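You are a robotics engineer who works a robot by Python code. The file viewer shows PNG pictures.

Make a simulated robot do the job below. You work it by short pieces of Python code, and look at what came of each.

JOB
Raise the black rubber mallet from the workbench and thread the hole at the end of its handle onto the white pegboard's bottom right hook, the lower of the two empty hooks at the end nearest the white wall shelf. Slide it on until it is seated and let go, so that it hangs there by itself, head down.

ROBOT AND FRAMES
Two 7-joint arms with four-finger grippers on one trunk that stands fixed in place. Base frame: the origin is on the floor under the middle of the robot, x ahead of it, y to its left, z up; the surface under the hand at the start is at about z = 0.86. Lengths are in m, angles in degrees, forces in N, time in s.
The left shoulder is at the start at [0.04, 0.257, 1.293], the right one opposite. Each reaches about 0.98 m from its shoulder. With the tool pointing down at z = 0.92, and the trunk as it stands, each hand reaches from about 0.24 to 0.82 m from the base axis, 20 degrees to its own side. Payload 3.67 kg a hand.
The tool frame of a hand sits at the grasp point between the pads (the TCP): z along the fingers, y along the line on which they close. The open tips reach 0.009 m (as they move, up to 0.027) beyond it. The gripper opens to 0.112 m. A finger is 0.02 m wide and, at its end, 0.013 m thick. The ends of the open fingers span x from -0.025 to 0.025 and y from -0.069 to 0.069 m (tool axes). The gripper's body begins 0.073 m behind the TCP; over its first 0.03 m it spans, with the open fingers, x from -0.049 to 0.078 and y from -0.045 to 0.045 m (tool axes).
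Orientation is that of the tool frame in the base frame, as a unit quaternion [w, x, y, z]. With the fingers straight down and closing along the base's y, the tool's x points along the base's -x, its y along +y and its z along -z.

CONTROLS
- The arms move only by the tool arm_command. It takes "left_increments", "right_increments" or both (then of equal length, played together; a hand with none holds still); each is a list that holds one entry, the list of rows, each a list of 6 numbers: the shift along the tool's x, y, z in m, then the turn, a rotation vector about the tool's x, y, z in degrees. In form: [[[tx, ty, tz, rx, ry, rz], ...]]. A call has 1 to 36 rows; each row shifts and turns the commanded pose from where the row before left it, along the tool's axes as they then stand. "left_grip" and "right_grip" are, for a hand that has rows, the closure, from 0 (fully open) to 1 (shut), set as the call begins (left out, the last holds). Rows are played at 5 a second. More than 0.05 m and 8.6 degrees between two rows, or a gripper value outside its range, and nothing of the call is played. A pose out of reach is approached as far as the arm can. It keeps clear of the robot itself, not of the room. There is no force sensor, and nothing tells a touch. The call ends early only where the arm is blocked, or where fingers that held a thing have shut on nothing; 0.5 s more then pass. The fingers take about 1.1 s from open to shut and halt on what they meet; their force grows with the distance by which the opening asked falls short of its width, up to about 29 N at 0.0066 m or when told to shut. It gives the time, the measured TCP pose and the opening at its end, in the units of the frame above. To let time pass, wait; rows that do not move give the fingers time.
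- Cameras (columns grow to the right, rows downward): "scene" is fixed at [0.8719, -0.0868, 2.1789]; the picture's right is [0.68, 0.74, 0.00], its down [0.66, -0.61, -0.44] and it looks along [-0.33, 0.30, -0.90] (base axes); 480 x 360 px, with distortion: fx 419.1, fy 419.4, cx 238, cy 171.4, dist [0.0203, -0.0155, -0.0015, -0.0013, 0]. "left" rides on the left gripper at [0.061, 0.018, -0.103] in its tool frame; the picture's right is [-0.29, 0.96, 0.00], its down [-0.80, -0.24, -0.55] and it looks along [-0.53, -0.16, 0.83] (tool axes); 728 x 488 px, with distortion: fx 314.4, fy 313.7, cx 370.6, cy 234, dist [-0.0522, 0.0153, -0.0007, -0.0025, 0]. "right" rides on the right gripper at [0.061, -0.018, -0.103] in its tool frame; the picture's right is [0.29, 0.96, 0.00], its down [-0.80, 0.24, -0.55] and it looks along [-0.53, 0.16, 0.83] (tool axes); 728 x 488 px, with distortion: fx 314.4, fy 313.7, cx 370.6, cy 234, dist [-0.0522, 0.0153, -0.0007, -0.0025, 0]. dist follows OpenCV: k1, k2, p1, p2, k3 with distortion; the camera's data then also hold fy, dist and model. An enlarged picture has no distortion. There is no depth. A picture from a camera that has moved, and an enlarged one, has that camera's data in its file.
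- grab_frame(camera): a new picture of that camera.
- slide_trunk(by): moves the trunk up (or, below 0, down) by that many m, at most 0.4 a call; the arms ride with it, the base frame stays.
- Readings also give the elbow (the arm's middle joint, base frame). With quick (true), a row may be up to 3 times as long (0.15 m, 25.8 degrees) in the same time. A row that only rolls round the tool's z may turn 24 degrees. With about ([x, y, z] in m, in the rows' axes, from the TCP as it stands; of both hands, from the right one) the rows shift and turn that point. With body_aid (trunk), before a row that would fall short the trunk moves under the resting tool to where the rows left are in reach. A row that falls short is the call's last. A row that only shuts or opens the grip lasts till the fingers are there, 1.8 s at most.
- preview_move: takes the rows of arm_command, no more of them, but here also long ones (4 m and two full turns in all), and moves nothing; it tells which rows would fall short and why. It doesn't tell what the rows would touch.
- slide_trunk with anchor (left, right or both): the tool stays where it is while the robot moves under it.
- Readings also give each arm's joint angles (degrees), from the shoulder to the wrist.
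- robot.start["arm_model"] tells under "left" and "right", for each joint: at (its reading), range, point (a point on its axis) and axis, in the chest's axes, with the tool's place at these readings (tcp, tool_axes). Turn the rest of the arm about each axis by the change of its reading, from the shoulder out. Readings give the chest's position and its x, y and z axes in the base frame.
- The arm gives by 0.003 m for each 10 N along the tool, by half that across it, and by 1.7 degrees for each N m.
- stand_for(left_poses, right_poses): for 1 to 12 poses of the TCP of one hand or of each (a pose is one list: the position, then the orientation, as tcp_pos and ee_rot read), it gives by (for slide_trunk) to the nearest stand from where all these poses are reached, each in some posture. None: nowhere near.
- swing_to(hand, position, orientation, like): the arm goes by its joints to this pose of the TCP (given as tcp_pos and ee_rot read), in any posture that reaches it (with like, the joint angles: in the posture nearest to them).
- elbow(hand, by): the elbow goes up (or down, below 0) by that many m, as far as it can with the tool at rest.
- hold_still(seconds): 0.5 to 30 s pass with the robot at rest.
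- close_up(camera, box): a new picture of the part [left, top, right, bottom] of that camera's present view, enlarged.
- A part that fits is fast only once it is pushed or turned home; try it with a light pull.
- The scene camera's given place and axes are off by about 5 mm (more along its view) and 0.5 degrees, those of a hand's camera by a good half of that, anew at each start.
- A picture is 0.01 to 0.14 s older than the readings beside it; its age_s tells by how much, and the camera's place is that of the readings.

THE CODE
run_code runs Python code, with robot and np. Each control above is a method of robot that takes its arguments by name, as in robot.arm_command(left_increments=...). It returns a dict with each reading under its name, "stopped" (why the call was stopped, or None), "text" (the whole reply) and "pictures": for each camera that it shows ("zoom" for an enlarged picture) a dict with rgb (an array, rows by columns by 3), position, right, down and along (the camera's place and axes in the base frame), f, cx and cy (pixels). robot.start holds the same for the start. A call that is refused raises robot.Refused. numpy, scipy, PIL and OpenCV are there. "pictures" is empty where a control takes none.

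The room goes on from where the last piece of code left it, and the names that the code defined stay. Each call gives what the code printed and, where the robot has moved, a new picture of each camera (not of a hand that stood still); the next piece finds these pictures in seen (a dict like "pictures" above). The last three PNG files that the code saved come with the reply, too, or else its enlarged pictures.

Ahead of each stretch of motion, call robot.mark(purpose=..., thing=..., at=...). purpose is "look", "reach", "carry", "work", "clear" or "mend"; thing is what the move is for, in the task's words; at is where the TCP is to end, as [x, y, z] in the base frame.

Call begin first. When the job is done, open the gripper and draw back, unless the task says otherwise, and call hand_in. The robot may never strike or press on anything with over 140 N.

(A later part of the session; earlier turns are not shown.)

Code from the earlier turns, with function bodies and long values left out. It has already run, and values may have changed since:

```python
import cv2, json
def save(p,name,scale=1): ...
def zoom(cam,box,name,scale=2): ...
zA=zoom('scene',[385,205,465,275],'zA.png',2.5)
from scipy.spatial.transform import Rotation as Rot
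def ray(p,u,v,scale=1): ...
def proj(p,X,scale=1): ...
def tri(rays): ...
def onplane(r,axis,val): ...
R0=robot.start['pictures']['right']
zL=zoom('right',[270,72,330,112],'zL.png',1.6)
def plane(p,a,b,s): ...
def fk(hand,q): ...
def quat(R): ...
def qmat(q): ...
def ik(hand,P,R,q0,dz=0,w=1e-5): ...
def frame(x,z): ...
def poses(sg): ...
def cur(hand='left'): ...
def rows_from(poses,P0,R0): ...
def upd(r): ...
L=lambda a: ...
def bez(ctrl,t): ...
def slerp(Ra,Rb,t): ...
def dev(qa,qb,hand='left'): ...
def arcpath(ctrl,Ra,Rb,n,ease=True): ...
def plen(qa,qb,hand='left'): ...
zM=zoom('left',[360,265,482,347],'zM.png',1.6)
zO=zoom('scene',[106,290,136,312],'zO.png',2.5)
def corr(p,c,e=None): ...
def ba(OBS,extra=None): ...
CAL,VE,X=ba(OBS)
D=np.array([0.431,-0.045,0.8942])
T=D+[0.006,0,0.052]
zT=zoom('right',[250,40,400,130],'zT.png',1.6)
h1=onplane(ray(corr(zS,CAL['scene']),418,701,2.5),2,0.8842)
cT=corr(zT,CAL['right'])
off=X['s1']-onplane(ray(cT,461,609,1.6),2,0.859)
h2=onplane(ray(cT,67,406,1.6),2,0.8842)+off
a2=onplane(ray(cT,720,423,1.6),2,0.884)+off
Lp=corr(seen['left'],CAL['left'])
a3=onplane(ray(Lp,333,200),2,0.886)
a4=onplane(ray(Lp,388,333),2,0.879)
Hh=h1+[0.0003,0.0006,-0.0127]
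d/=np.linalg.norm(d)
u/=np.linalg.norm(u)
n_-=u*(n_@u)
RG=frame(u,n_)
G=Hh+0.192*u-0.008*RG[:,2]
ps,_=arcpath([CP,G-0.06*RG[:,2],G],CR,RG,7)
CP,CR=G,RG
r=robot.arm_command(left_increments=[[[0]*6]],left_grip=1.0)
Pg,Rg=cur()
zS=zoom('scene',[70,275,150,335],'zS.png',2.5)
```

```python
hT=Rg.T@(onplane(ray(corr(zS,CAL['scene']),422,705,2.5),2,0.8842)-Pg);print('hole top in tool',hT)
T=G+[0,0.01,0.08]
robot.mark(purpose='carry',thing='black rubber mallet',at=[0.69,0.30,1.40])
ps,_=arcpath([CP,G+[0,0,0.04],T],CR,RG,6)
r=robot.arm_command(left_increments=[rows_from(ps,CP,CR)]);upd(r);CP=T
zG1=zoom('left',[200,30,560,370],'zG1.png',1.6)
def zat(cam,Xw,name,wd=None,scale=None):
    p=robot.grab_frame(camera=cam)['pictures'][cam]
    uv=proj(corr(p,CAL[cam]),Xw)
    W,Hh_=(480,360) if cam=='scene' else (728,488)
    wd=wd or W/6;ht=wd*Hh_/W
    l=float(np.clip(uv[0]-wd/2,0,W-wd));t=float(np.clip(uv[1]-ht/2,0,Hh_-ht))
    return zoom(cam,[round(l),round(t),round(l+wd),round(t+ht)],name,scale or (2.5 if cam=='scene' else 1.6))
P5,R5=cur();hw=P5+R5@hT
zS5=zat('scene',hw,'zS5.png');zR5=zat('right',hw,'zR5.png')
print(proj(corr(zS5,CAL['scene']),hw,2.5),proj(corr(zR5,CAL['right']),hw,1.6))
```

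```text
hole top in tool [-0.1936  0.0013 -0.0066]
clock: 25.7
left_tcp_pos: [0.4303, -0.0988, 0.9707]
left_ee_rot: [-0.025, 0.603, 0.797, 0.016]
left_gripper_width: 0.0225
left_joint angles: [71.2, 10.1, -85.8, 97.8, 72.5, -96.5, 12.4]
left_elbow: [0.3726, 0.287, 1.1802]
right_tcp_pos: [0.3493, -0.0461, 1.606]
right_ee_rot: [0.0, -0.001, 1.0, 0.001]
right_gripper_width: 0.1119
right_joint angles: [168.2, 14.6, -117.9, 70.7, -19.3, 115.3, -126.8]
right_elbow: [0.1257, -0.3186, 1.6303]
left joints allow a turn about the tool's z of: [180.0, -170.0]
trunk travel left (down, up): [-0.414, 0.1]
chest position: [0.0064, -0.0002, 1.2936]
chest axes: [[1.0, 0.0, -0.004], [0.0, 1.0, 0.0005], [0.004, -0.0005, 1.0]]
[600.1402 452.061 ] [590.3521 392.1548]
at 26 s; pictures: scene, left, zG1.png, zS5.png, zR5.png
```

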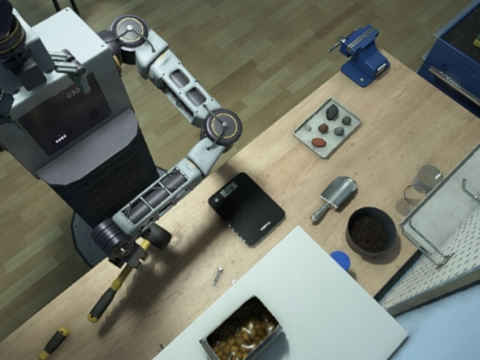

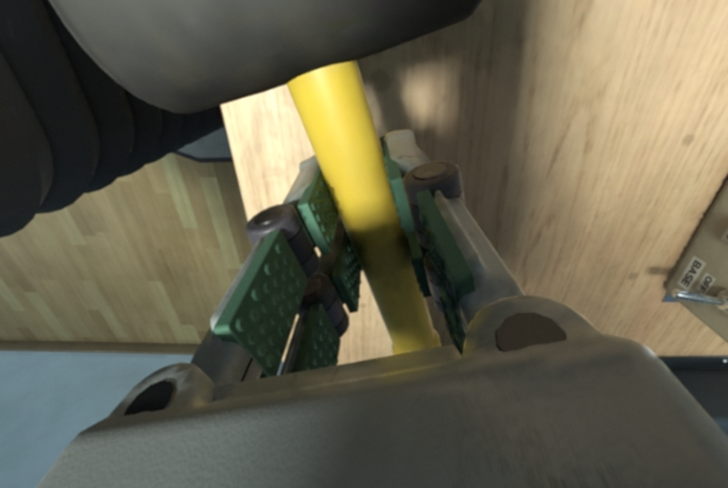

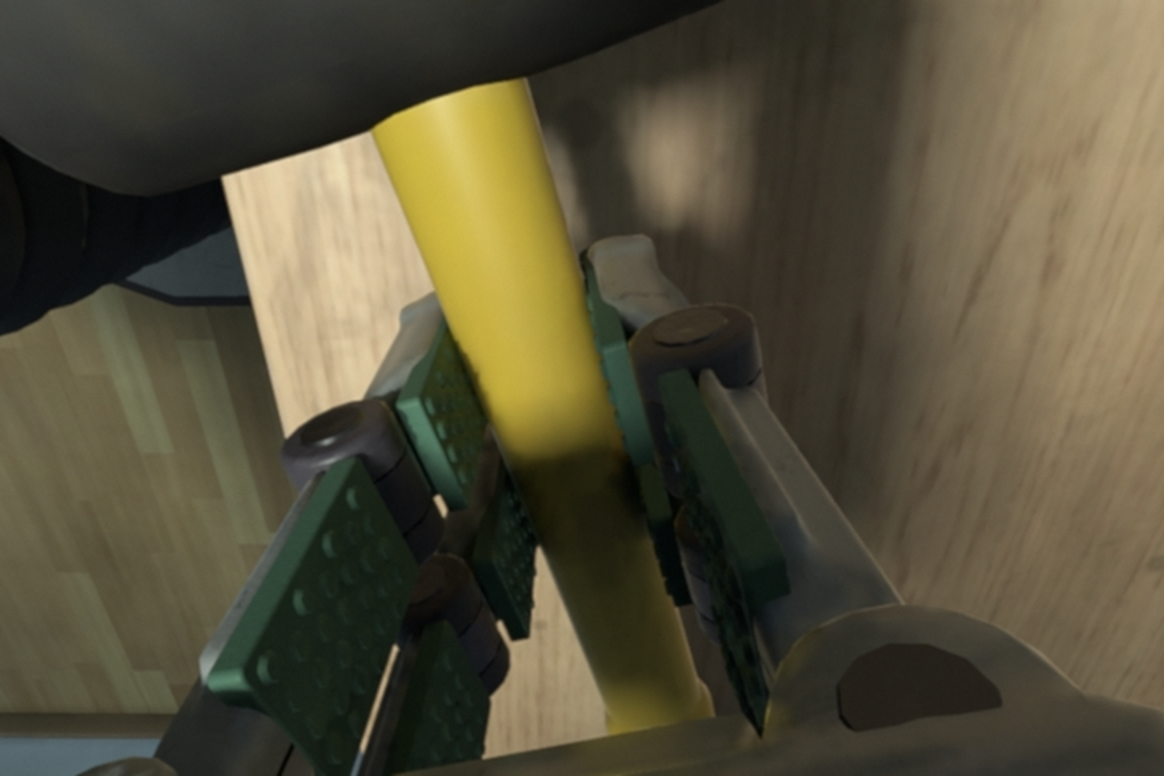

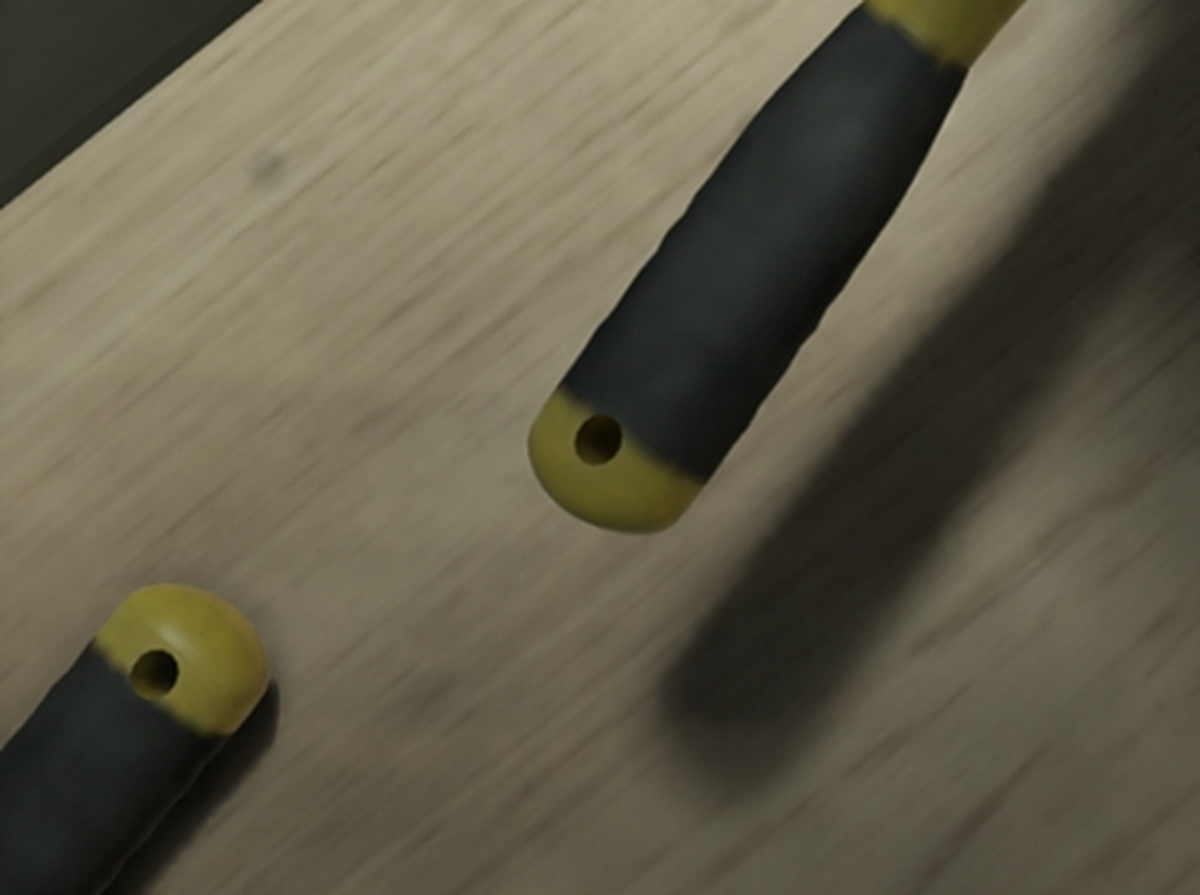

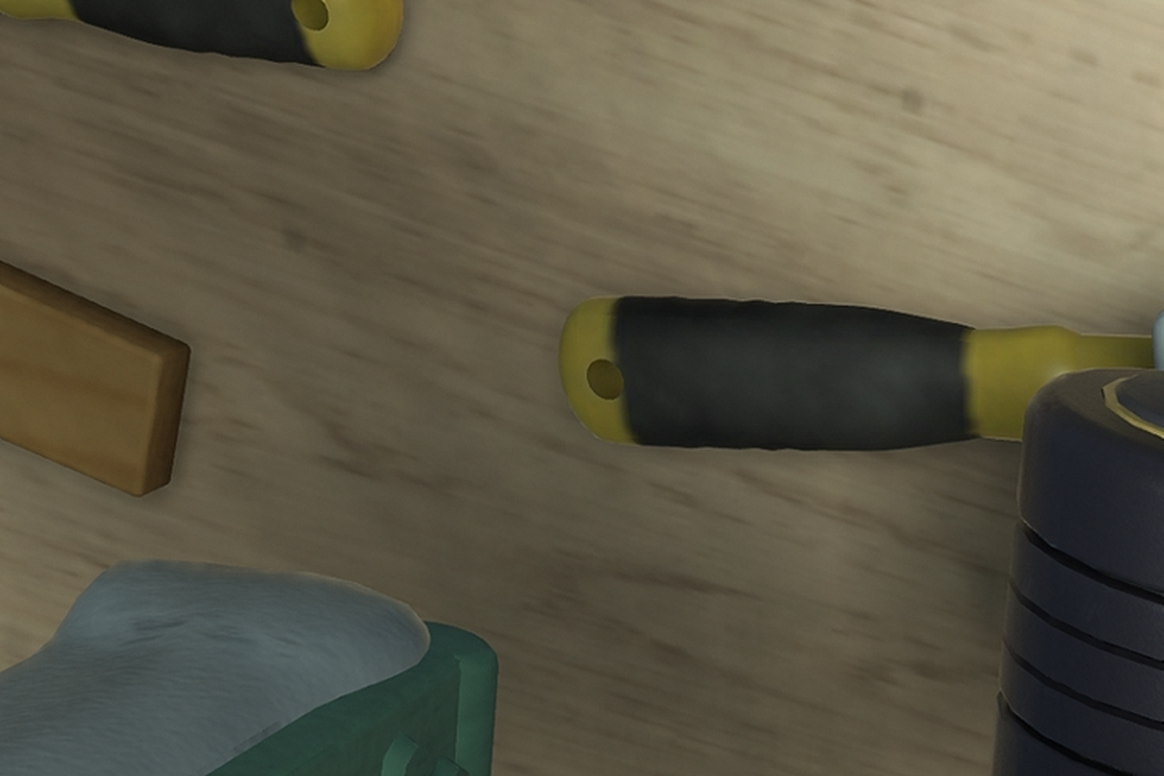

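```python
cA=corr(zA,CAL['scene'])
for xb in (0.972,0.974,0.976):
    b=onplane(ray(cA,765,768,2.5),0,xb);print(b,onplane(ray(cA,321,362,2.5),1,b[1]),onplane(ray(cA,316,277,2.5),1,b[1]))
hC=hT+[0,0,0.0125]
def Rth(th):
    t=np.radians(th);return frame([-np.sin(t),0,-np.cos(t)],[np.cos(t),0,-np.sin(t)])
def hpose(h,th):
    R=Rth(th);return np.array(h)-R@hC,R
SO,RS=hpose([0.855,0.298,1.505],58)
ps,ln=arcpath([CP,CP+[0.0,0.12,0.17],[0.52,0.30,1.38],SO],CR,RS,24)
print(SO,ln)
for p,R in ps[::2]: print(p,p+R@hC)
later=[hpose([0.892,0.298,1.447],58),hpose([0.897,0.298,1.44],30),hpose([0.91,0.298,1.437],3),hpose([0.95,0.298,1.435],2)]
print(robot.preview_move(left_increments=[rows_from(ps+later,CP,CR)])['text'])
```

```text
[0.972  0.2949 1.4313] [0.8941 0.2949 1.4342] [0.8853 0.2949 1.4525]
[0.974  0.3024 1.4167] [0.8945 0.3024 1.4197] [0.8856 0.3024 1.4384]
[0.976  0.3098 1.4021] [0.895  0.3098 1.4051] [0.8858 0.3098 1.4242]
[0.6877 0.2967 1.4074] 0.6829567943852793
[ 0.4289 -0.0925  0.9796] [ 0.4862 -0.2769  0.9639]
[ 0.4314 -0.0596  1.0222] [ 0.5071 -0.2378  1.0149]
[ 0.4378 -0.0201  1.0689] [ 0.5332 -0.1887  1.0719]
[0.4474 0.0206 1.114 ] [ 0.5608 -0.1359  1.1279]
[0.4601 0.0619 1.1578] [ 0.5893 -0.0802  1.1828]
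[0.4758 0.1034 1.2004] [ 0.6188 -0.0222  1.2368]
[0.495  0.1445 1.2419] [0.6491 0.0372 1.2895]
[0.5183 0.1848 1.2822] [0.6809 0.0973 1.3408]
[0.5468 0.2233 1.3208] [0.7151 0.1567 1.3901]
[0.5824 0.2581 1.3568] [0.7534 0.2135 1.4361]
[0.6279 0.2854 1.3875] [0.7987 0.2631 1.4762]
[0.6771 0.2966 1.4054] [0.8452 0.2939 1.5016]
every row is in reach
at 26 s; pictures: scene
```

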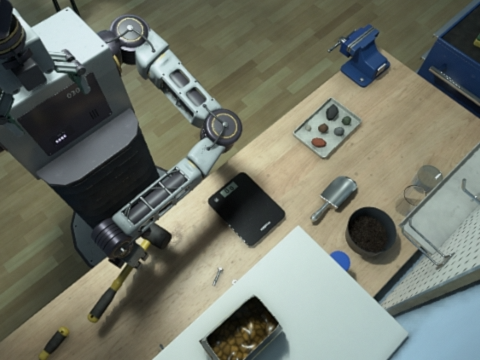

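```python
SO,RS=hpose([0.858,0.298,1.495],58)
ps,ln=arcpath([CP,CP+[0.0,0.13,0.16],[0.49,0.32,1.36],SO],CR,RS,24)
print(min(np.linalg.norm(p+R@hC-[0.76,0.16,1.44]) for p,R in ps))
pv=robot.preview_move(left_increments=[rows_from(ps+later,CP,CR)])['text'];print(pv)
if pv.startswith('every'):
    robot.mark(purpose='carry',thing='black rubber mallet',at=L(SO))
    r=robot.arm_command(left_increments=[rows_from(ps,CP,CR)]);upd(r);CP,CR=SO,RS;print(SO,quat(RS))
    P6,R6=cur();hw=P6+R6@hT
    zS6=zat('scene',np.array([0.88,0.298,1.465]),'zS6.png');print(proj(corr(zS6,CAL['scene']),hw,2.5))
```

```text
0.0628228923004685
every row is in reach
clock: 31.6
left_tcp_pos: [0.6923, 0.2959, 1.3975]
left_ee_rot: [0.274, -0.002, 0.962, 0.001]
left_gripper_width: 0.0225
left_joint angles: [97.7, 43.3, -57.7, 82.6, 70.1, -102.0, 32.3]
left_elbow: [0.3114, 0.4792, 1.3427]
right_tcp_pos: [0.3499, -0.0429, 1.6052]
right_ee_rot: [0.0, -0.001, 1.0, 0.0]
right_gripper_width: 0.1119
right_joint angles: [168.2, 14.4, -117.8, 70.1, -19.3, 115.7, -126.9]
right_elbow: [0.1255, -0.3194, 1.6285]
left joints allow a turn about the tool's z of: [200.0, -150.0]
trunk travel left (down, up): [-0.414, 0.1]
chest position: [0.0064, 0.0022, 1.2895]
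chest axes: [[1.0, 0.0, -0.0046], [0.0, 1.0, -0.0013], [0.0046, 0.0013, 1.0]]
[0.6907 0.2967 1.3974] [0.27563735581699916, 0.0, 0.9612616959383189, 0.0]
[531.9552 170.8358]
at 32 s; pictures: scene, left, zS6.png
```

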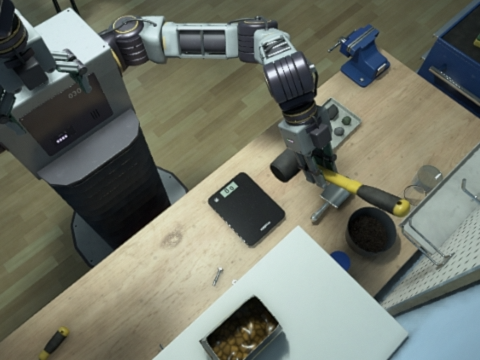

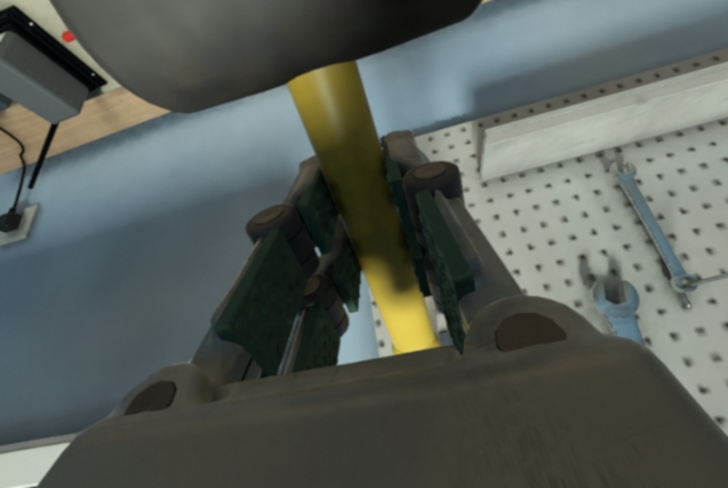

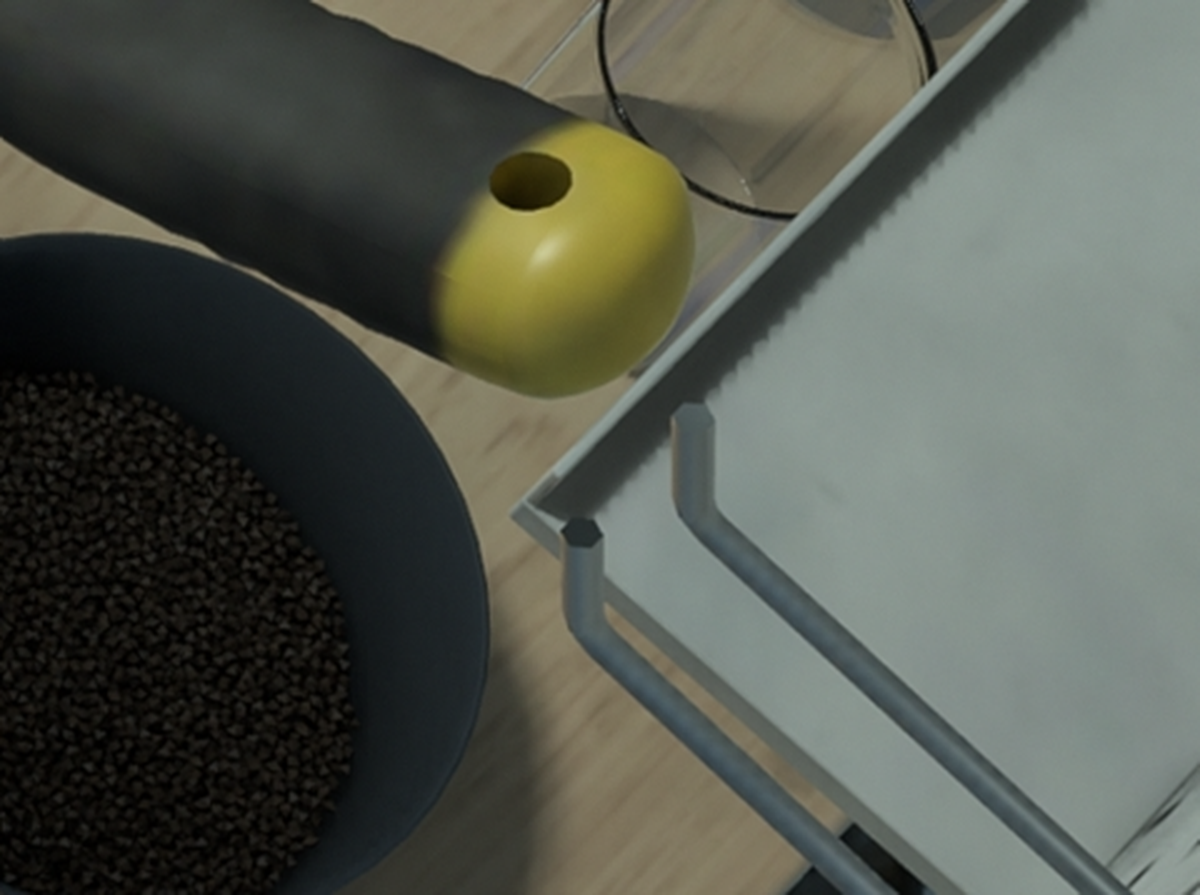

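```python
Pr,Rr=cur('right')
RV=Rot.from_euler('z',16,degrees=True).as_matrix()@Rth(46)
camp=np.array([0.46,-0.03,1.53]);PV=camp-RV@[0.061,-0.018,-0.103]
fake=dict(R0);fake.update(position=camp,right=RV@[0.29,0.957,0],down=RV@[-0.8,0.24,-0.55],along=RV@[-0.53,0.16,0.83])
print(PV,proj(fake,[[0.885,0.3,1.45],[0.85,0.3,1.51],[0.97,0.3,1.43],[0.95,0.3,1.13],[0.9,0.31,1.65]]))
ps,ln=arcpath([Pr,PV],Rr,RV,10)
pv=robot.preview_move(right_increments=[rows_from(ps,Pr,Rr)])['text'];print(pv)
if pv.startswith('every'):
    robot.mark(purpose='look',thing="pegboard's bottom right hook",at=L(PV))
    r=robot.arm_command(right_increments=[rows_from(ps,Pr,Rr)]);upd(r)
    zS7=zat('scene',np.array([0.88,0.298,1.465]),'zS7.png');zR7=zat('right',np.array([0.90,0.298,1.465]),'zR7.png')
```

```text
[0.566  0.0191 1.4983] [[431.7853 274.4753]
 [439.8283 312.0488]
 [405.6628 264.7325]
 [435.5836 126.304 ]
 [410.4347 396.5644]]
every row is in reach
clock: 34.8
left_tcp_pos: [0.6923, 0.2953, 1.3987]
left_ee_rot: [0.274, -0.002, 0.962, 0.001]
left_gripper_width: 0.0225
left_joint angles: [97.4, 43.6, -57.7, 83.2, 70.1, -101.8, 32.5]
left_elbow: [0.3092, 0.4806, 1.3505]
right_tcp_pos: [0.5651, 0.0166, 1.5]
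right_ee_rot: [0.372, -0.128, 0.918, 0.054]
right_gripper_width: 0.1119
right_joint angles: [151.7, 23.2, -110.1, 92.0, -67.9, 67.4, -129.0]
right_elbow: [0.2097, -0.368, 1.5818]
right joints allow a turn about the tool's z of: [310.0, -40.0]
trunk travel left (down, up): [-0.414, 0.1]
chest position: [0.007, 0.0014, 1.2915]
chest axes: [[1.0, 0.0, -0.005], [0.0, 1.0, -0.0011], [0.005, 0.0011, 1.0]]
at 35 s; pictures: scene, right, zS7.png, zR7.png
```

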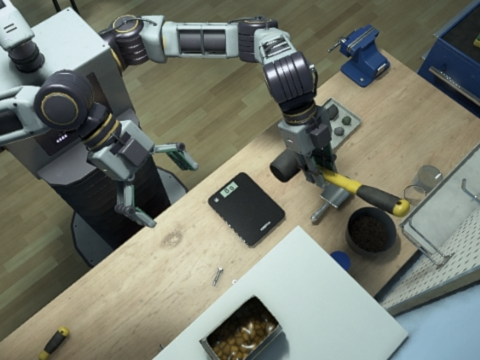

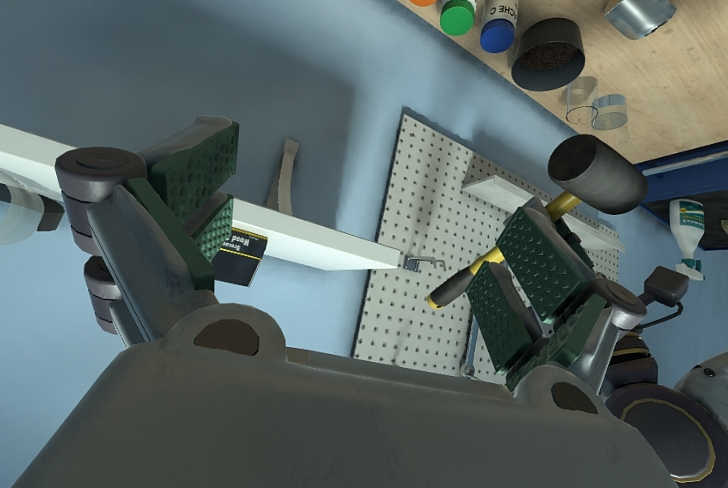

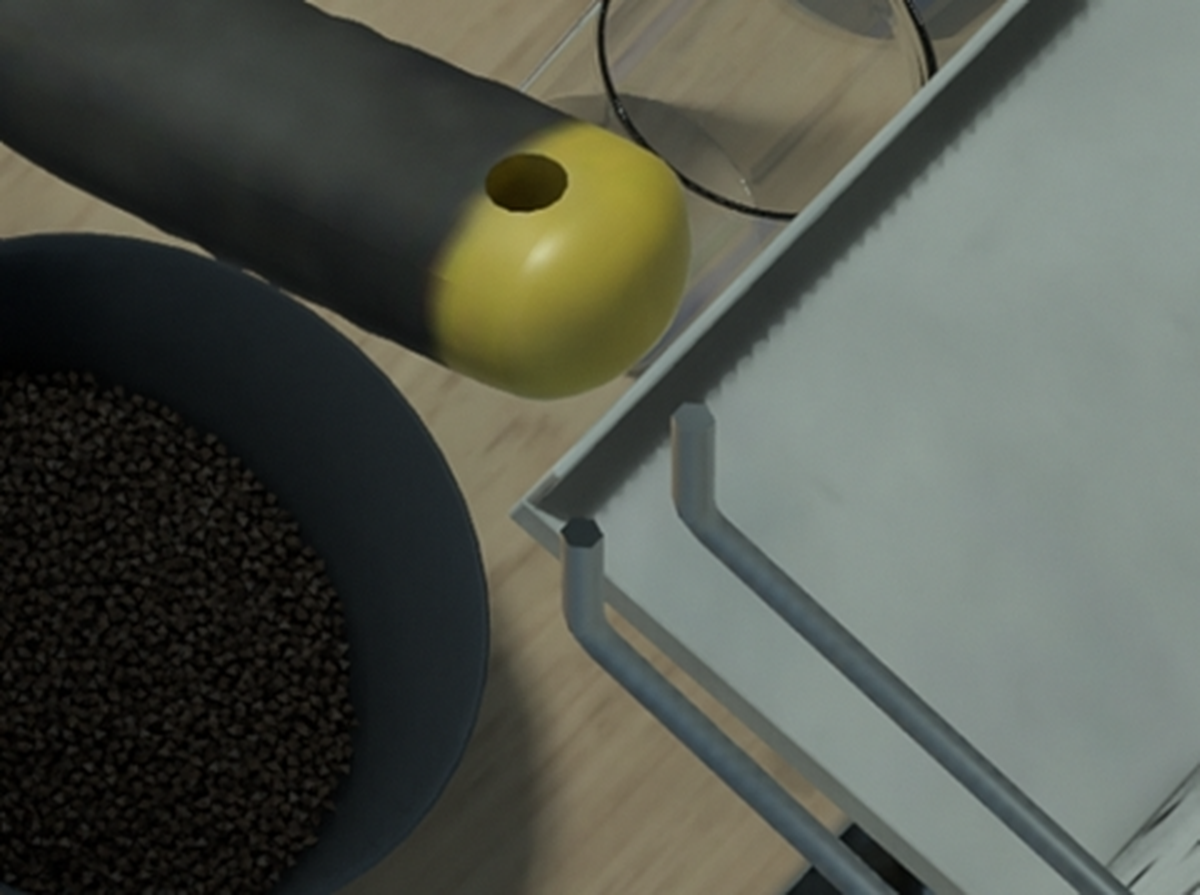

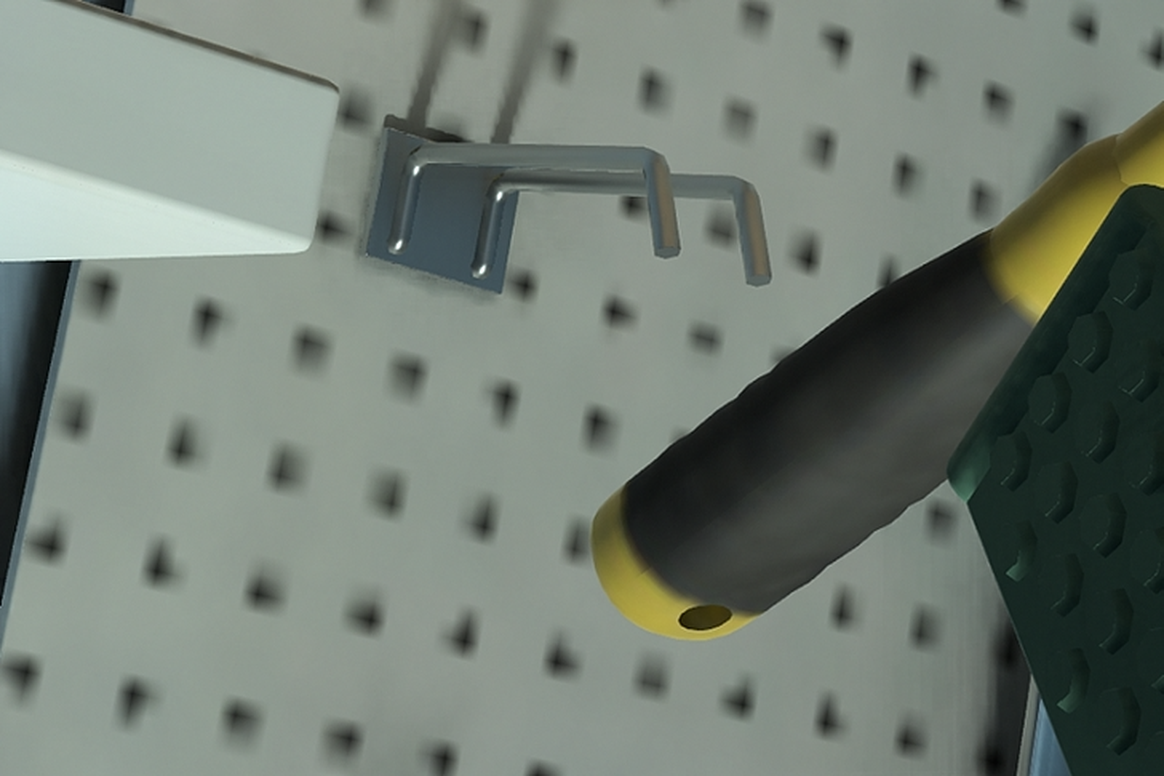

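```python
cS=corr(zS7,CAL['scene']);cR=corr(zR7,CAL['right'])
pts=dict(hole=(cS,(526.5,182.5),(705,617)),tip1=(cS,(582,532),(667,251)),tip2=(cS,(692.5,417),(759,279.5)),bend1=(cS,(586,631),(653,156)),bend2=(cS,(694,514),(743,185)),
 base1=(cA,(765,769),(417,152)),base2=(cA,(857,664),(499,179)),plr=(cA,(820,776),(366,254)),pll=(cA,(971,602),(501,294)))
W={}
for k,(c,a,b) in pts.items():
    W[k],e=tri([ray(c,*a,2.5),ray(cR,*b,1.6)]);print(k,W[k],e)
for i in '12':
    d=W['tip'+i]-W['bend'+i];e=W['bend'+i]-W['base'+i]
    print(np.linalg.norm(d),np.degrees(np.arctan2(d[2],-d[0])),np.linalg.norm(e),np.degrees(np.arctan2(e[2],-e[0])))
P7,R7=cur();print('kin',P7+R7@hT)
dS=(W['hole']-cS['position'])@cS['along'];print('hole dia',83/2.5/cS['f']*dS,'wire',42/2.5/cS['f']*((W['tip1']-cS['position'])@cS['along']))
dR=(W['hole']-cR['position'])@cR['along'];print('hole dia',54/1.6/cR['f']*dR,'wire',25/1.6/cR['f']*((W['tip1']-cR['position'])@cR['along']))
z8=zat('right',W['tip1']+[0.01,0.005,-0.01],'z8.png',wd=36);z9=zat('right',W['hole']+[0,0,-0.012],'z9.png',wd=50);z10=zat('scene',W['bend1'],'z10.png',wd=28)
```

```text
hole [0.8537 0.2971 1.5039] [0.0002 0.0002]
tip1 [0.8856 0.3024 1.4387] [0.0002 0.0002]
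tip2 [0.8855 0.3244 1.4388] [0.0002 0.0002]
bend1 [0.8943 0.3024 1.4202] [0.0003 0.0003]
bend2 [0.894  0.3244 1.4203] [0.0001 0.0001]
base1 [0.9743 0.303  1.4152] [0. 0.]
base2 [0.9741 0.3249 1.4155] [0.0001 0.0001]
plr [0.9766 0.2961 1.4388] [0.0004 0.0004]
pll [0.9762 0.3315 1.439 ] [0.0002 0.0002]
0.020511144982273615 64.87519321747388 0.08017569776256195 3.5919805182056352
0.020389344642355985 65.31209932129067 0.08027831035936107 3.3801200634914004
kin [0.8534 0.2972 1.5063]
hole dia 0.009522671879199961 wire 0.005149596937416405
hole dia 0.009096434852331893 wire 0.004598783297693053
at 35 s; pictures: z8.png, z9.png, z10.png
```

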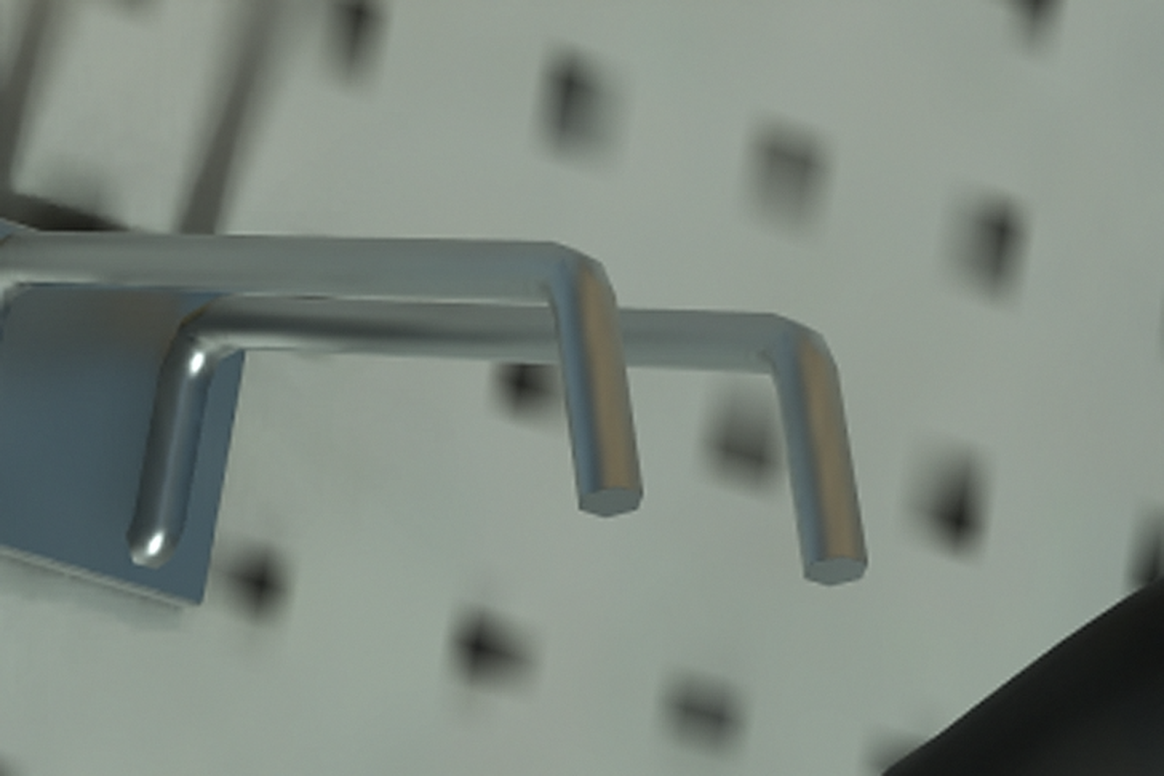

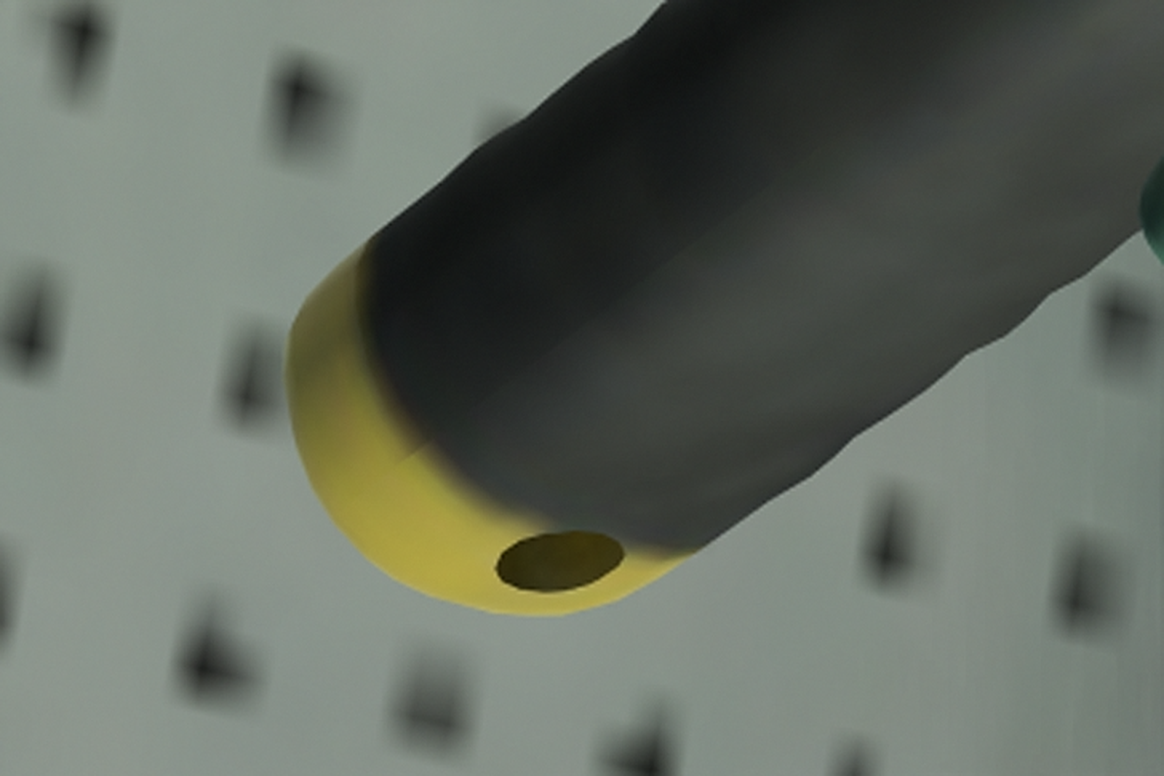

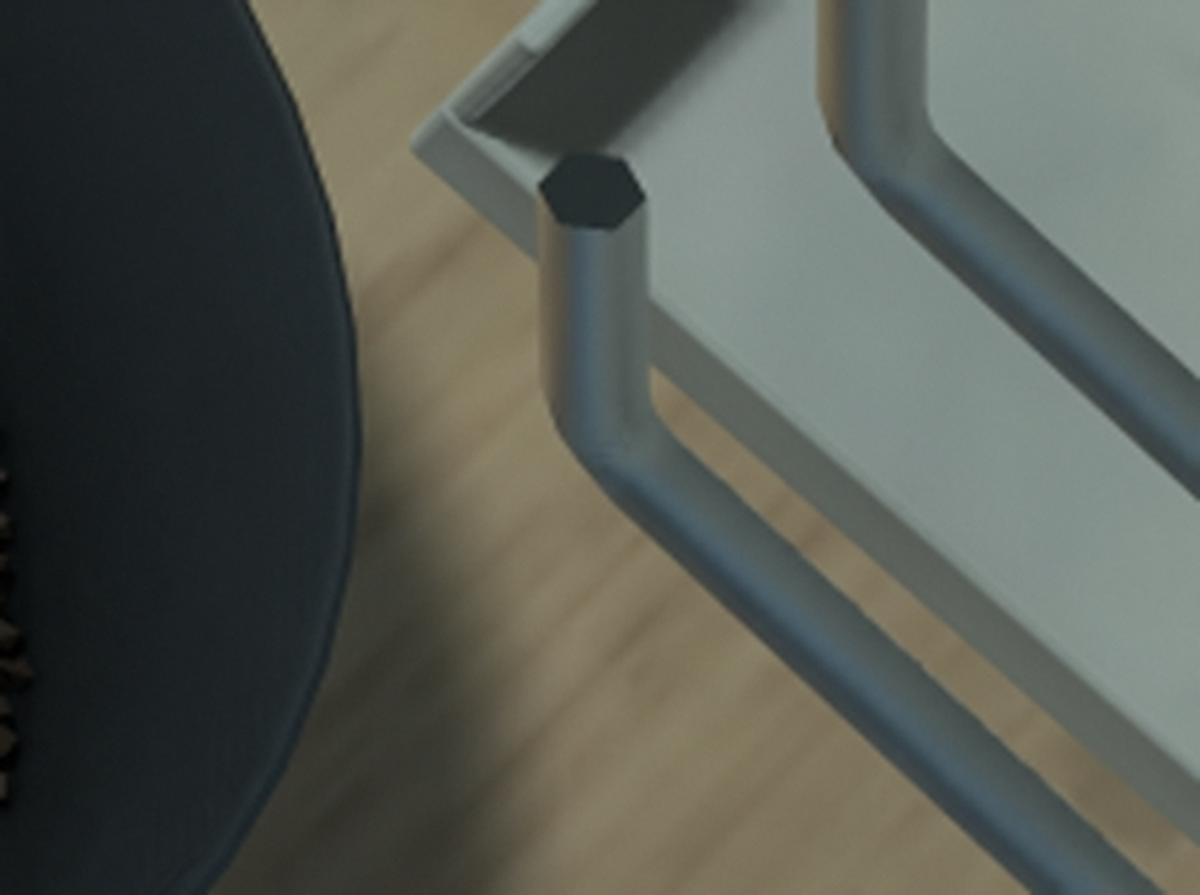

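```python
c,e=tri([ray(cS,506,241,2.5),ray(corr(z9,CAL['right']),534.5,395,1.6)])
h9,e2=tri([ray(cS,526.5,182.5,2.5),ray(corr(z9,CAL['right']),560,561,1.6)])
print(c,e,h9,e2,'section centre rel. hole top, tool axes',R7.T@(c-h9))
t8,e=tri([ray(corr(z10,CAL['scene']),592,191,2.5),ray(corr(z8,CAL['right']),610,501,1.6)]);print(t8,e)
def wirepts():
    s=np.linspace(0,20.3,60);a=np.radians(65);b=np.radians(3.5);s2=np.linspace(0,70,200)
    return np.r_[np.c_[-s*np.cos(a),s*np.sin(a)],np.c_[s2*np.cos(b),-s2*np.sin(b)]]
WP=wirepts()
def best(b,Lh):
    out=None
    for th in np.arange(0,66,0.5):
        t=np.radians(th);a=np.array([np.cos(t),-np.sin(t)]);n=np.array([np.sin(t),np.cos(t)])
        al=WP@a+b;m=np.abs(al)<=Lh/2
        if not m.any(): continue
        v=WP[m]@n;sp=v.max()-v.min()
        if out is None or sp<out[0]: out=(sp,th,-b*a+n*(v.max()+v.min())/2)
    return out
for b in (16,12,10,8,6,4,2,0,-2,-4,-6,-8,-10,-12,-16): print(b,best(b,24))
```

```text
[0.8565 0.2955 1.493 ] [0. 0.] [0.8537 0.2972 1.5039] [0.0003 0.0003] section centre rel. hole top, tool axes [ 0.0033 -0.0017  0.0108]
[0.8856 0.3025 1.4389] [0.0004 0.0004]
16 (np.float64(2.1739654653842637e-15), np.float64(65.0), array([-6.7619, 14.5009]))
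12 (np.float64(2.1739654653842637e-15), np.float64(65.0), array([-5.0714, 10.8757]))
10 (np.float64(2.5773506360024174), np.float64(58.0), array([-4.2063,  9.1634]))
8 (np.float64(4.513087439523109), np.float64(52.5), array([-3.0799,  7.7205]))
6 (np.float64(5.6201003841155055), np.float64(47.5), array([-1.9818,  6.3221]))
4 (np.float64(6.488637121426435), np.float64(43.0), array([-0.7128,  5.1007]))
2 (np.float64(6.908503428403566), np.float64(38.5), array([0.5851, 3.9484]))
0 (np.float64(7.065597711077628), np.float64(34.5), array([2.001 , 2.9115]))
-2 (np.float64(6.907221322498616), np.float64(30.0), array([3.4589, 1.9909]))
-4 (np.float64(6.565620951680649), np.float64(25.5), array([5.0236, 1.241 ]))
-6 (np.float64(5.736229798095313), np.float64(21.0), array([6.6293, 0.5274]))
-8 (np.float64(4.415803178837676), np.float64(16.0), array([ 8.2987, -0.0827]))
-10 (np.float64(2.8011093258700472), np.float64(10.5), array([10.0878, -0.4453]))
-12 (np.float64(3.3985868423932165e-16), np.float64(3.5), array([11.9776, -0.7326]))
-16 (np.float64(4.543019914516931e-16), np.float64(3.5), array([15.9702, -0.9768]))
at 35 s; pictures: none, as the robot has not moved
```

```python
ux=R7[:,0]
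A=[];b=[]
for o,d in (ray(cS,506,241,2.5),ray(corr(z9,CAL['right']),534.5,395,1.6)):
    n=np.cross(d,ux);n/=np.linalg.norm(n);A.append((R7.T@n)[1:]);b.append(n@(o-h9))
print(A,np.linalg.solve(A,b))
# same from the bench pictures (mallet frame at the start)
u0=np.array([0.3958-0.4728,0.051+0.2155,0.0165]);R00=frame(u0,np.array([0,0,-1.])-u0*(-u0[2])/(u0@u0))
for p,s,hu,m in ((corr(zO,CAL['scene']),2.5,(493,463),((393+737)/2,(343+570)/2)),(corr(zL,CAL['right']),1.6,(382,409),((410+430)/2,(257+531)/2)),(corr(zM,CAL['left']),1.6,(601,609),((452+733)/2,(573+497)/2))):
    o,d=ray(p,*m,s);hh=onplane(ray(p,*hu,s),2,0.8842);n=np.cross(d,R00[:,0]);n/=np.linalg.norm(n);A.append((R00.T@n)[1:]);b.append(n@(o-hh))
s=np.linalg.lstsq(np.array(A),np.array(b),rcond=None)[0];print(s,np.array(A)@s-b)
```

```text
[array([ 0.8331, -0.5531]), array([ 0.597 , -0.8022])] [-0.0016  0.0109]
[0.0002 0.0128] [ 0.0005 -0.0004 -0.0003  0.0001  0.    ]
at 35 s; pictures: none, as the robot has not moved
```

```python
TIP=np.array([0.8856,0.30245,1.4388]);BEND=np.array([0.8942,0.3024,1.4202]);BASE=np.array([0.9743,0.303,1.4153])
hT=0.5*(hT+R7.T@(h9-P7));hC=hT+[0,0,0.0127];print(hT)
def avec(th): t=np.radians(th);return np.array([np.cos(t),0,-np.sin(t)])
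def hole_rows(htop,path):
    P,R=cur();Pv=htop-R@hT
    return rows_from([hpose(h,th) for h,th in path],Pv,R)
def curth():
    z=cur()[1][:,2];return np.degrees(np.arctan2(-z[2],z[0]))
def look(tag,ctr,wr=60,ws=48):
    global a_,b_
    a_=zat('scene',ctr,f'a{tag}.png',wd=ws);b_=zat('right',ctr+[0.018,0,0],f'b{tag}.png',wd=wr)
    P,R=cur();hw=P+R@hT
    print('kin hole top',hw,'th',curth(),'px',proj(corr(a_,CAL['scene']),hw,2.5),proj(corr(b_,CAL['right']),hw,1.6))
    print('ref px (right)',{k:np.round(proj(corr(b_,CAL['right']),W[k],1.6),1) for k in('plr','pll','tip1','tip2')})
hc0=h9+0.0127*R7[:,2];th1=60
hc1=TIP-(0.0127+0.006)*avec(th1)
f=np.cumsum([0.4,0.9,1,1,0.7,0.3]);f/=f[-1]
path=[(hc0+(hc1-hc0)*k,curth()+(th1-curth())*k) for k in f]
robot.mark(purpose='carry',thing='black rubber mallet',at=L(hpose(hc1,th1)[0]))
r=robot.arm_command(left_increments=[hole_rows(h9,path)]);upd(r)
print('want top',hc1-0.0127*avec(th1));look(1,TIP+[0,0.004,0.008],wr=90)
```

```text
[-0.1931  0.0012 -0.0055]
clock: 36.5
left_tcp_pos: [0.7038, 0.3027, 1.3658]
left_ee_rot: [0.257, 0.002, 0.966, -0.001]
left_gripper_width: 0.0225
left_joint angles: [94.5, 44.0, -58.1, 82.3, 70.0, -100.1, 31.1]
left_elbow: [0.3117, 0.4829, 1.3342]
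right_tcp_pos: [0.5651, 0.0161, 1.4995]
right_ee_rot: [0.372, -0.127, 0.918, 0.053]
right_gripper_width: 0.1119
right_joint angles: [151.7, 23.3, -110.1, 92.2, -67.9, 67.3, -129.0]
right_elbow: [0.2102, -0.3654, 1.5837]
left joints allow a turn about the tool's z of: [200.0, -150.0]
trunk travel left (down, up): [-0.414, 0.1]
chest position: [0.0072, 0.0015, 1.2915]
chest axes: [[1.0, 0.0, -0.0051], [0.0, 1.0, -0.0012], [0.0051, 0.0012, 1.0]]
want top [0.8699 0.3024 1.466 ]
kin hole top [0.8686 0.3033 1.4665] th 60.203910015873895 px [472.7343 210.5163] [700.203  524.6298]
ref px (right) {'plr': array([237.5, 321.6]), 'pll': array([420.2, 376. ]), 'tip1': array([644.4, 319. ]), 'tip2': array([768.1, 357.2])}
at 36 s; pictures: scene, left, a1.png, b1.png
```

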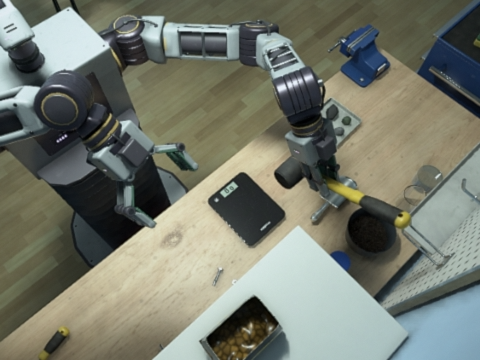

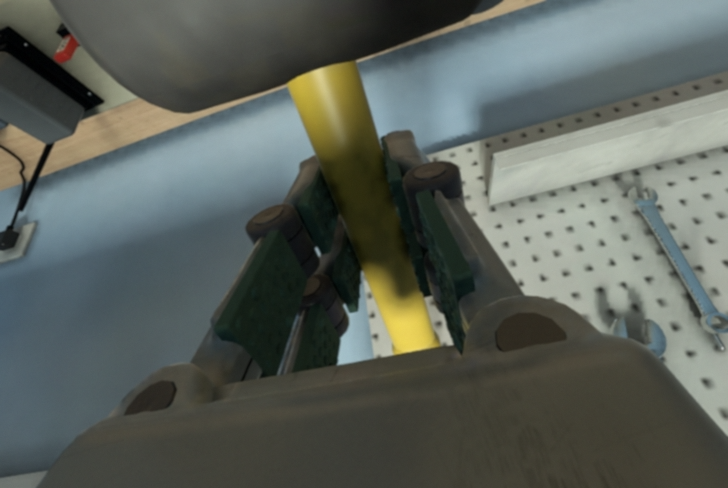

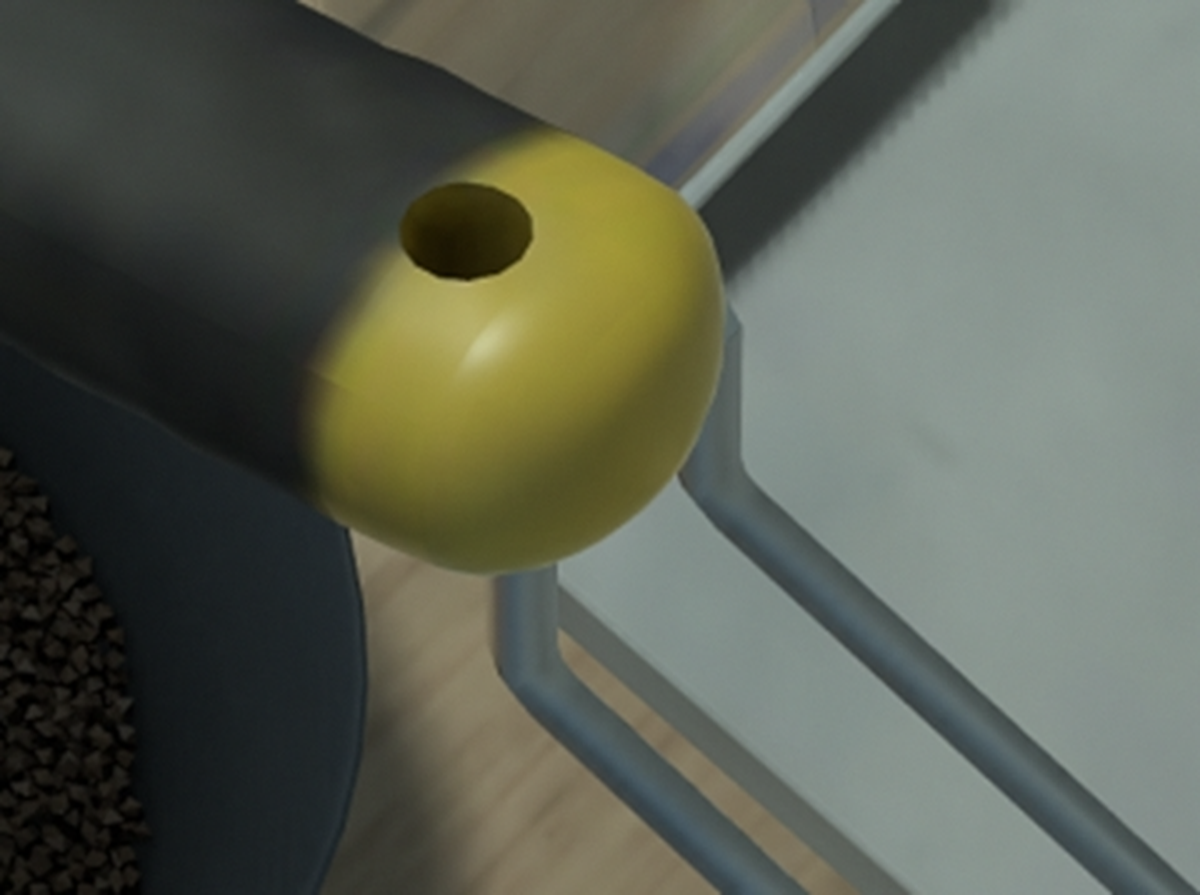

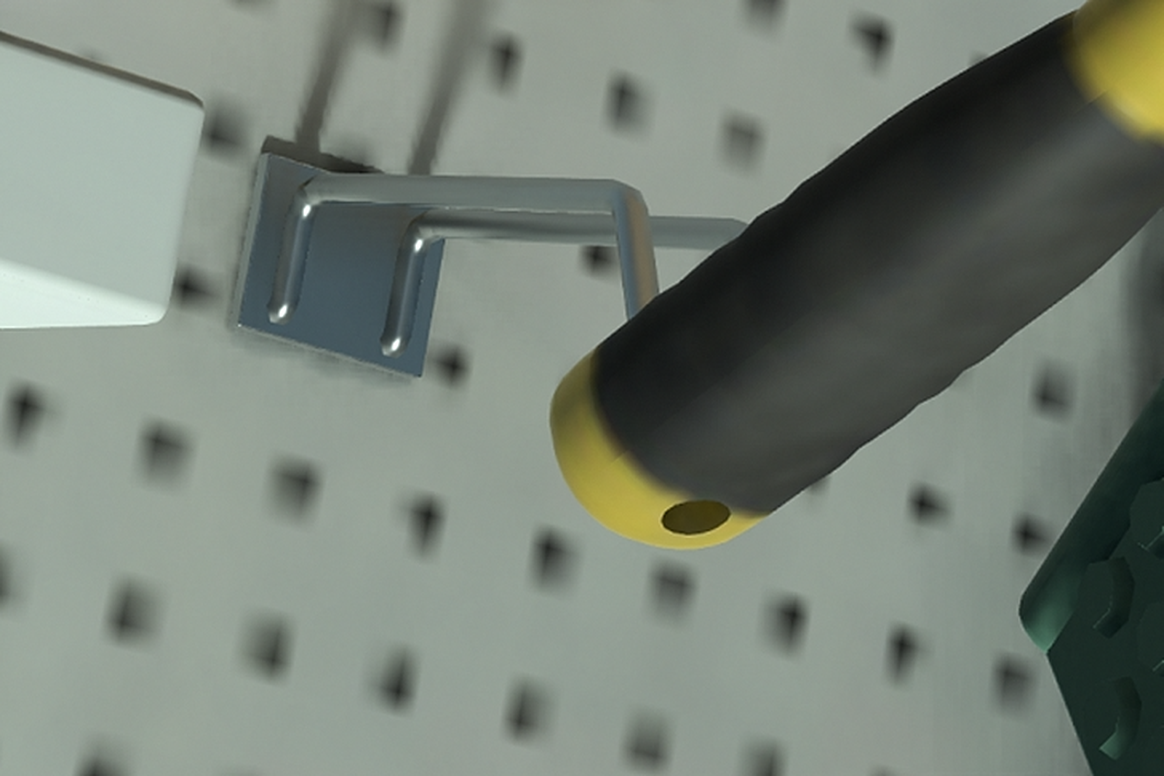

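```python
def KM(p):
    return np.array([[p['f'],0,p['cx']],[0,p['f'],p['cy']],[0,0,1]])@np.stack([p['right'],p['down'],p['along']],0)
def gray(p): return cv2.cvtColor(np.asarray(p['rgb']).astype(np.uint8),cv2.COLOR_RGB2GRAY).astype(np.float32)
def regshift(b,ref=None,half=(45,45)):
    cb=corr(b,CAL['right']);Xr=(W['plr']+W['base2'])/2 if ref is None else ref
    Hm=KM(cb)@np.linalg.inv(KM(cR))
    q=Hm@np.r_[proj(cR,Xr),1];q=q[:2]/q[2];pr=proj(cb,Xr)
    wimg=cv2.warpPerspective(gray(zR7),Hm,(728,485));g=gray(b)
    x,y=np.round(q).astype(int);hx,hy=half
    t=wimg[y-hy:y+hy,x-hx:x+hx];m=20
    sc=cv2.matchTemplate(g[y-hy-m:y+hy+m,x-hx-m:x+hx+m],t,cv2.TM_CCOEFF_NORMED)
    j,i=np.unravel_index(sc.argmax(),sc.shape)
    sub=lambda a,b_,c:0.5*(a-c)/(a-2*b_+c)
    d=np.array([i-m+sub(*sc[j,i-1:i+2]),j-m+sub(*sc[j-1:j+2,i])])
    return (q+d-pr)*1.6,sc.max()
def meas(ua,ub,ref=None):
    s,sc=regshift(b_,ref)
    h,e=tri([ray(corr(a_,CAL['scene']),*ua,2.5),ray(corr(b_,CAL['right']),*(np.array(ub)-s),1.6)])
    P,R=cur();print('shift',s,sc,'hole top',h,e,'vis-kin (tool,mm)',1e3*R.T@(h-P-R@hT))
    hc=h+0.0127*R[:,2]
    print('tip rel centre (tool,mm)',1e3*R.T@(TIP-hc),'bend',1e3*R.T@(BEND-hc),'centre-bend world',1e3*(hc-BEND))
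    return h
h=meas((466,231),(696,517))
```

```text
shift [-0.895   0.7919] 0.97571117 hole top [0.8691 0.3026 1.4654] [0.0003 0.0003] vis-kin (tool,mm) [ 0.134  -0.6986  1.2198]
tip rel centre (tool,mm) [-1.0771 -0.0695 18.5596] bend [ 0.7025 -0.065  38.9742] centre-bend world [-18.7569   0.1781  34.1707]
at 36 s; pictures: none, as the robot has not moved
```

```python
at=(BEND-TIP)/np.linalg.norm(BEND-TIP)
path=[(TIP-0.0157*avec(60.5),60.5),(TIP-0.0115*avec(60.5),60.5),(TIP-0.007*avec(60.5),60.5),(TIP-0.002*avec(60.5),60.5),(TIP+0.003*at,60.5),(TIP+0.0065*at,60.5)]
robot.mark(purpose='carry',thing='black rubber mallet',at=L(hpose(*path[-1])[0]))
r=robot.arm_command(left_increments=[hole_rows(h,path)]);upd(r)
print('want top',path[-1][0]-0.0127*avec(60.5));look(2,TIP+[0.002,0.004,-0.005],wr=90)
```

```text
clock: 38.1
left_tcp_pos: [0.7158, 0.3007, 1.345]
left_ee_rot: [0.258, -0.002, 0.966, 0.002]
left_gripper_width: 0.0225
left_joint angles: [93.0, 43.3, -58.8, 81.3, 68.5, -98.4, 31.1]
left_elbow: [0.3131, 0.4788, 1.326]
right_tcp_pos: [0.5651, 0.0162, 1.4995]
right_ee_rot: [0.372, -0.127, 0.918, 0.053]
right_gripper_width: 0.1119
right_joint angles: [151.7, 23.3, -110.1, 92.2, -67.9, 67.3, -129.0]
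right_elbow: [0.2102, -0.3654, 1.5837]
left joints allow a turn about the tool's z of: [200.0, -150.0]
trunk travel left (down, up): [-0.414, 0.1]
chest position: [0.0072, 0.0016, 1.2915]
chest axes: [[1.0, 0.0, -0.0051], [0.0, 1.0, -0.0013], [0.0051, 0.0013, 1.0]]
want top [0.8821 0.3024 1.444 ]
kin hole top [0.8804 0.3025 1.446 ] th 60.093267934254726 px [547.5428 353.9753] [662.0924 467.5398]
ref px (right) {'plr': array([231.4, 417.3]), 'pll': array([417.3, 472.7]), 'tip1': array([645.5, 414.6]), 'tip2': array([771.3, 453.5])}
at 38 s; pictures: scene, left, a2.png, b2.png
```

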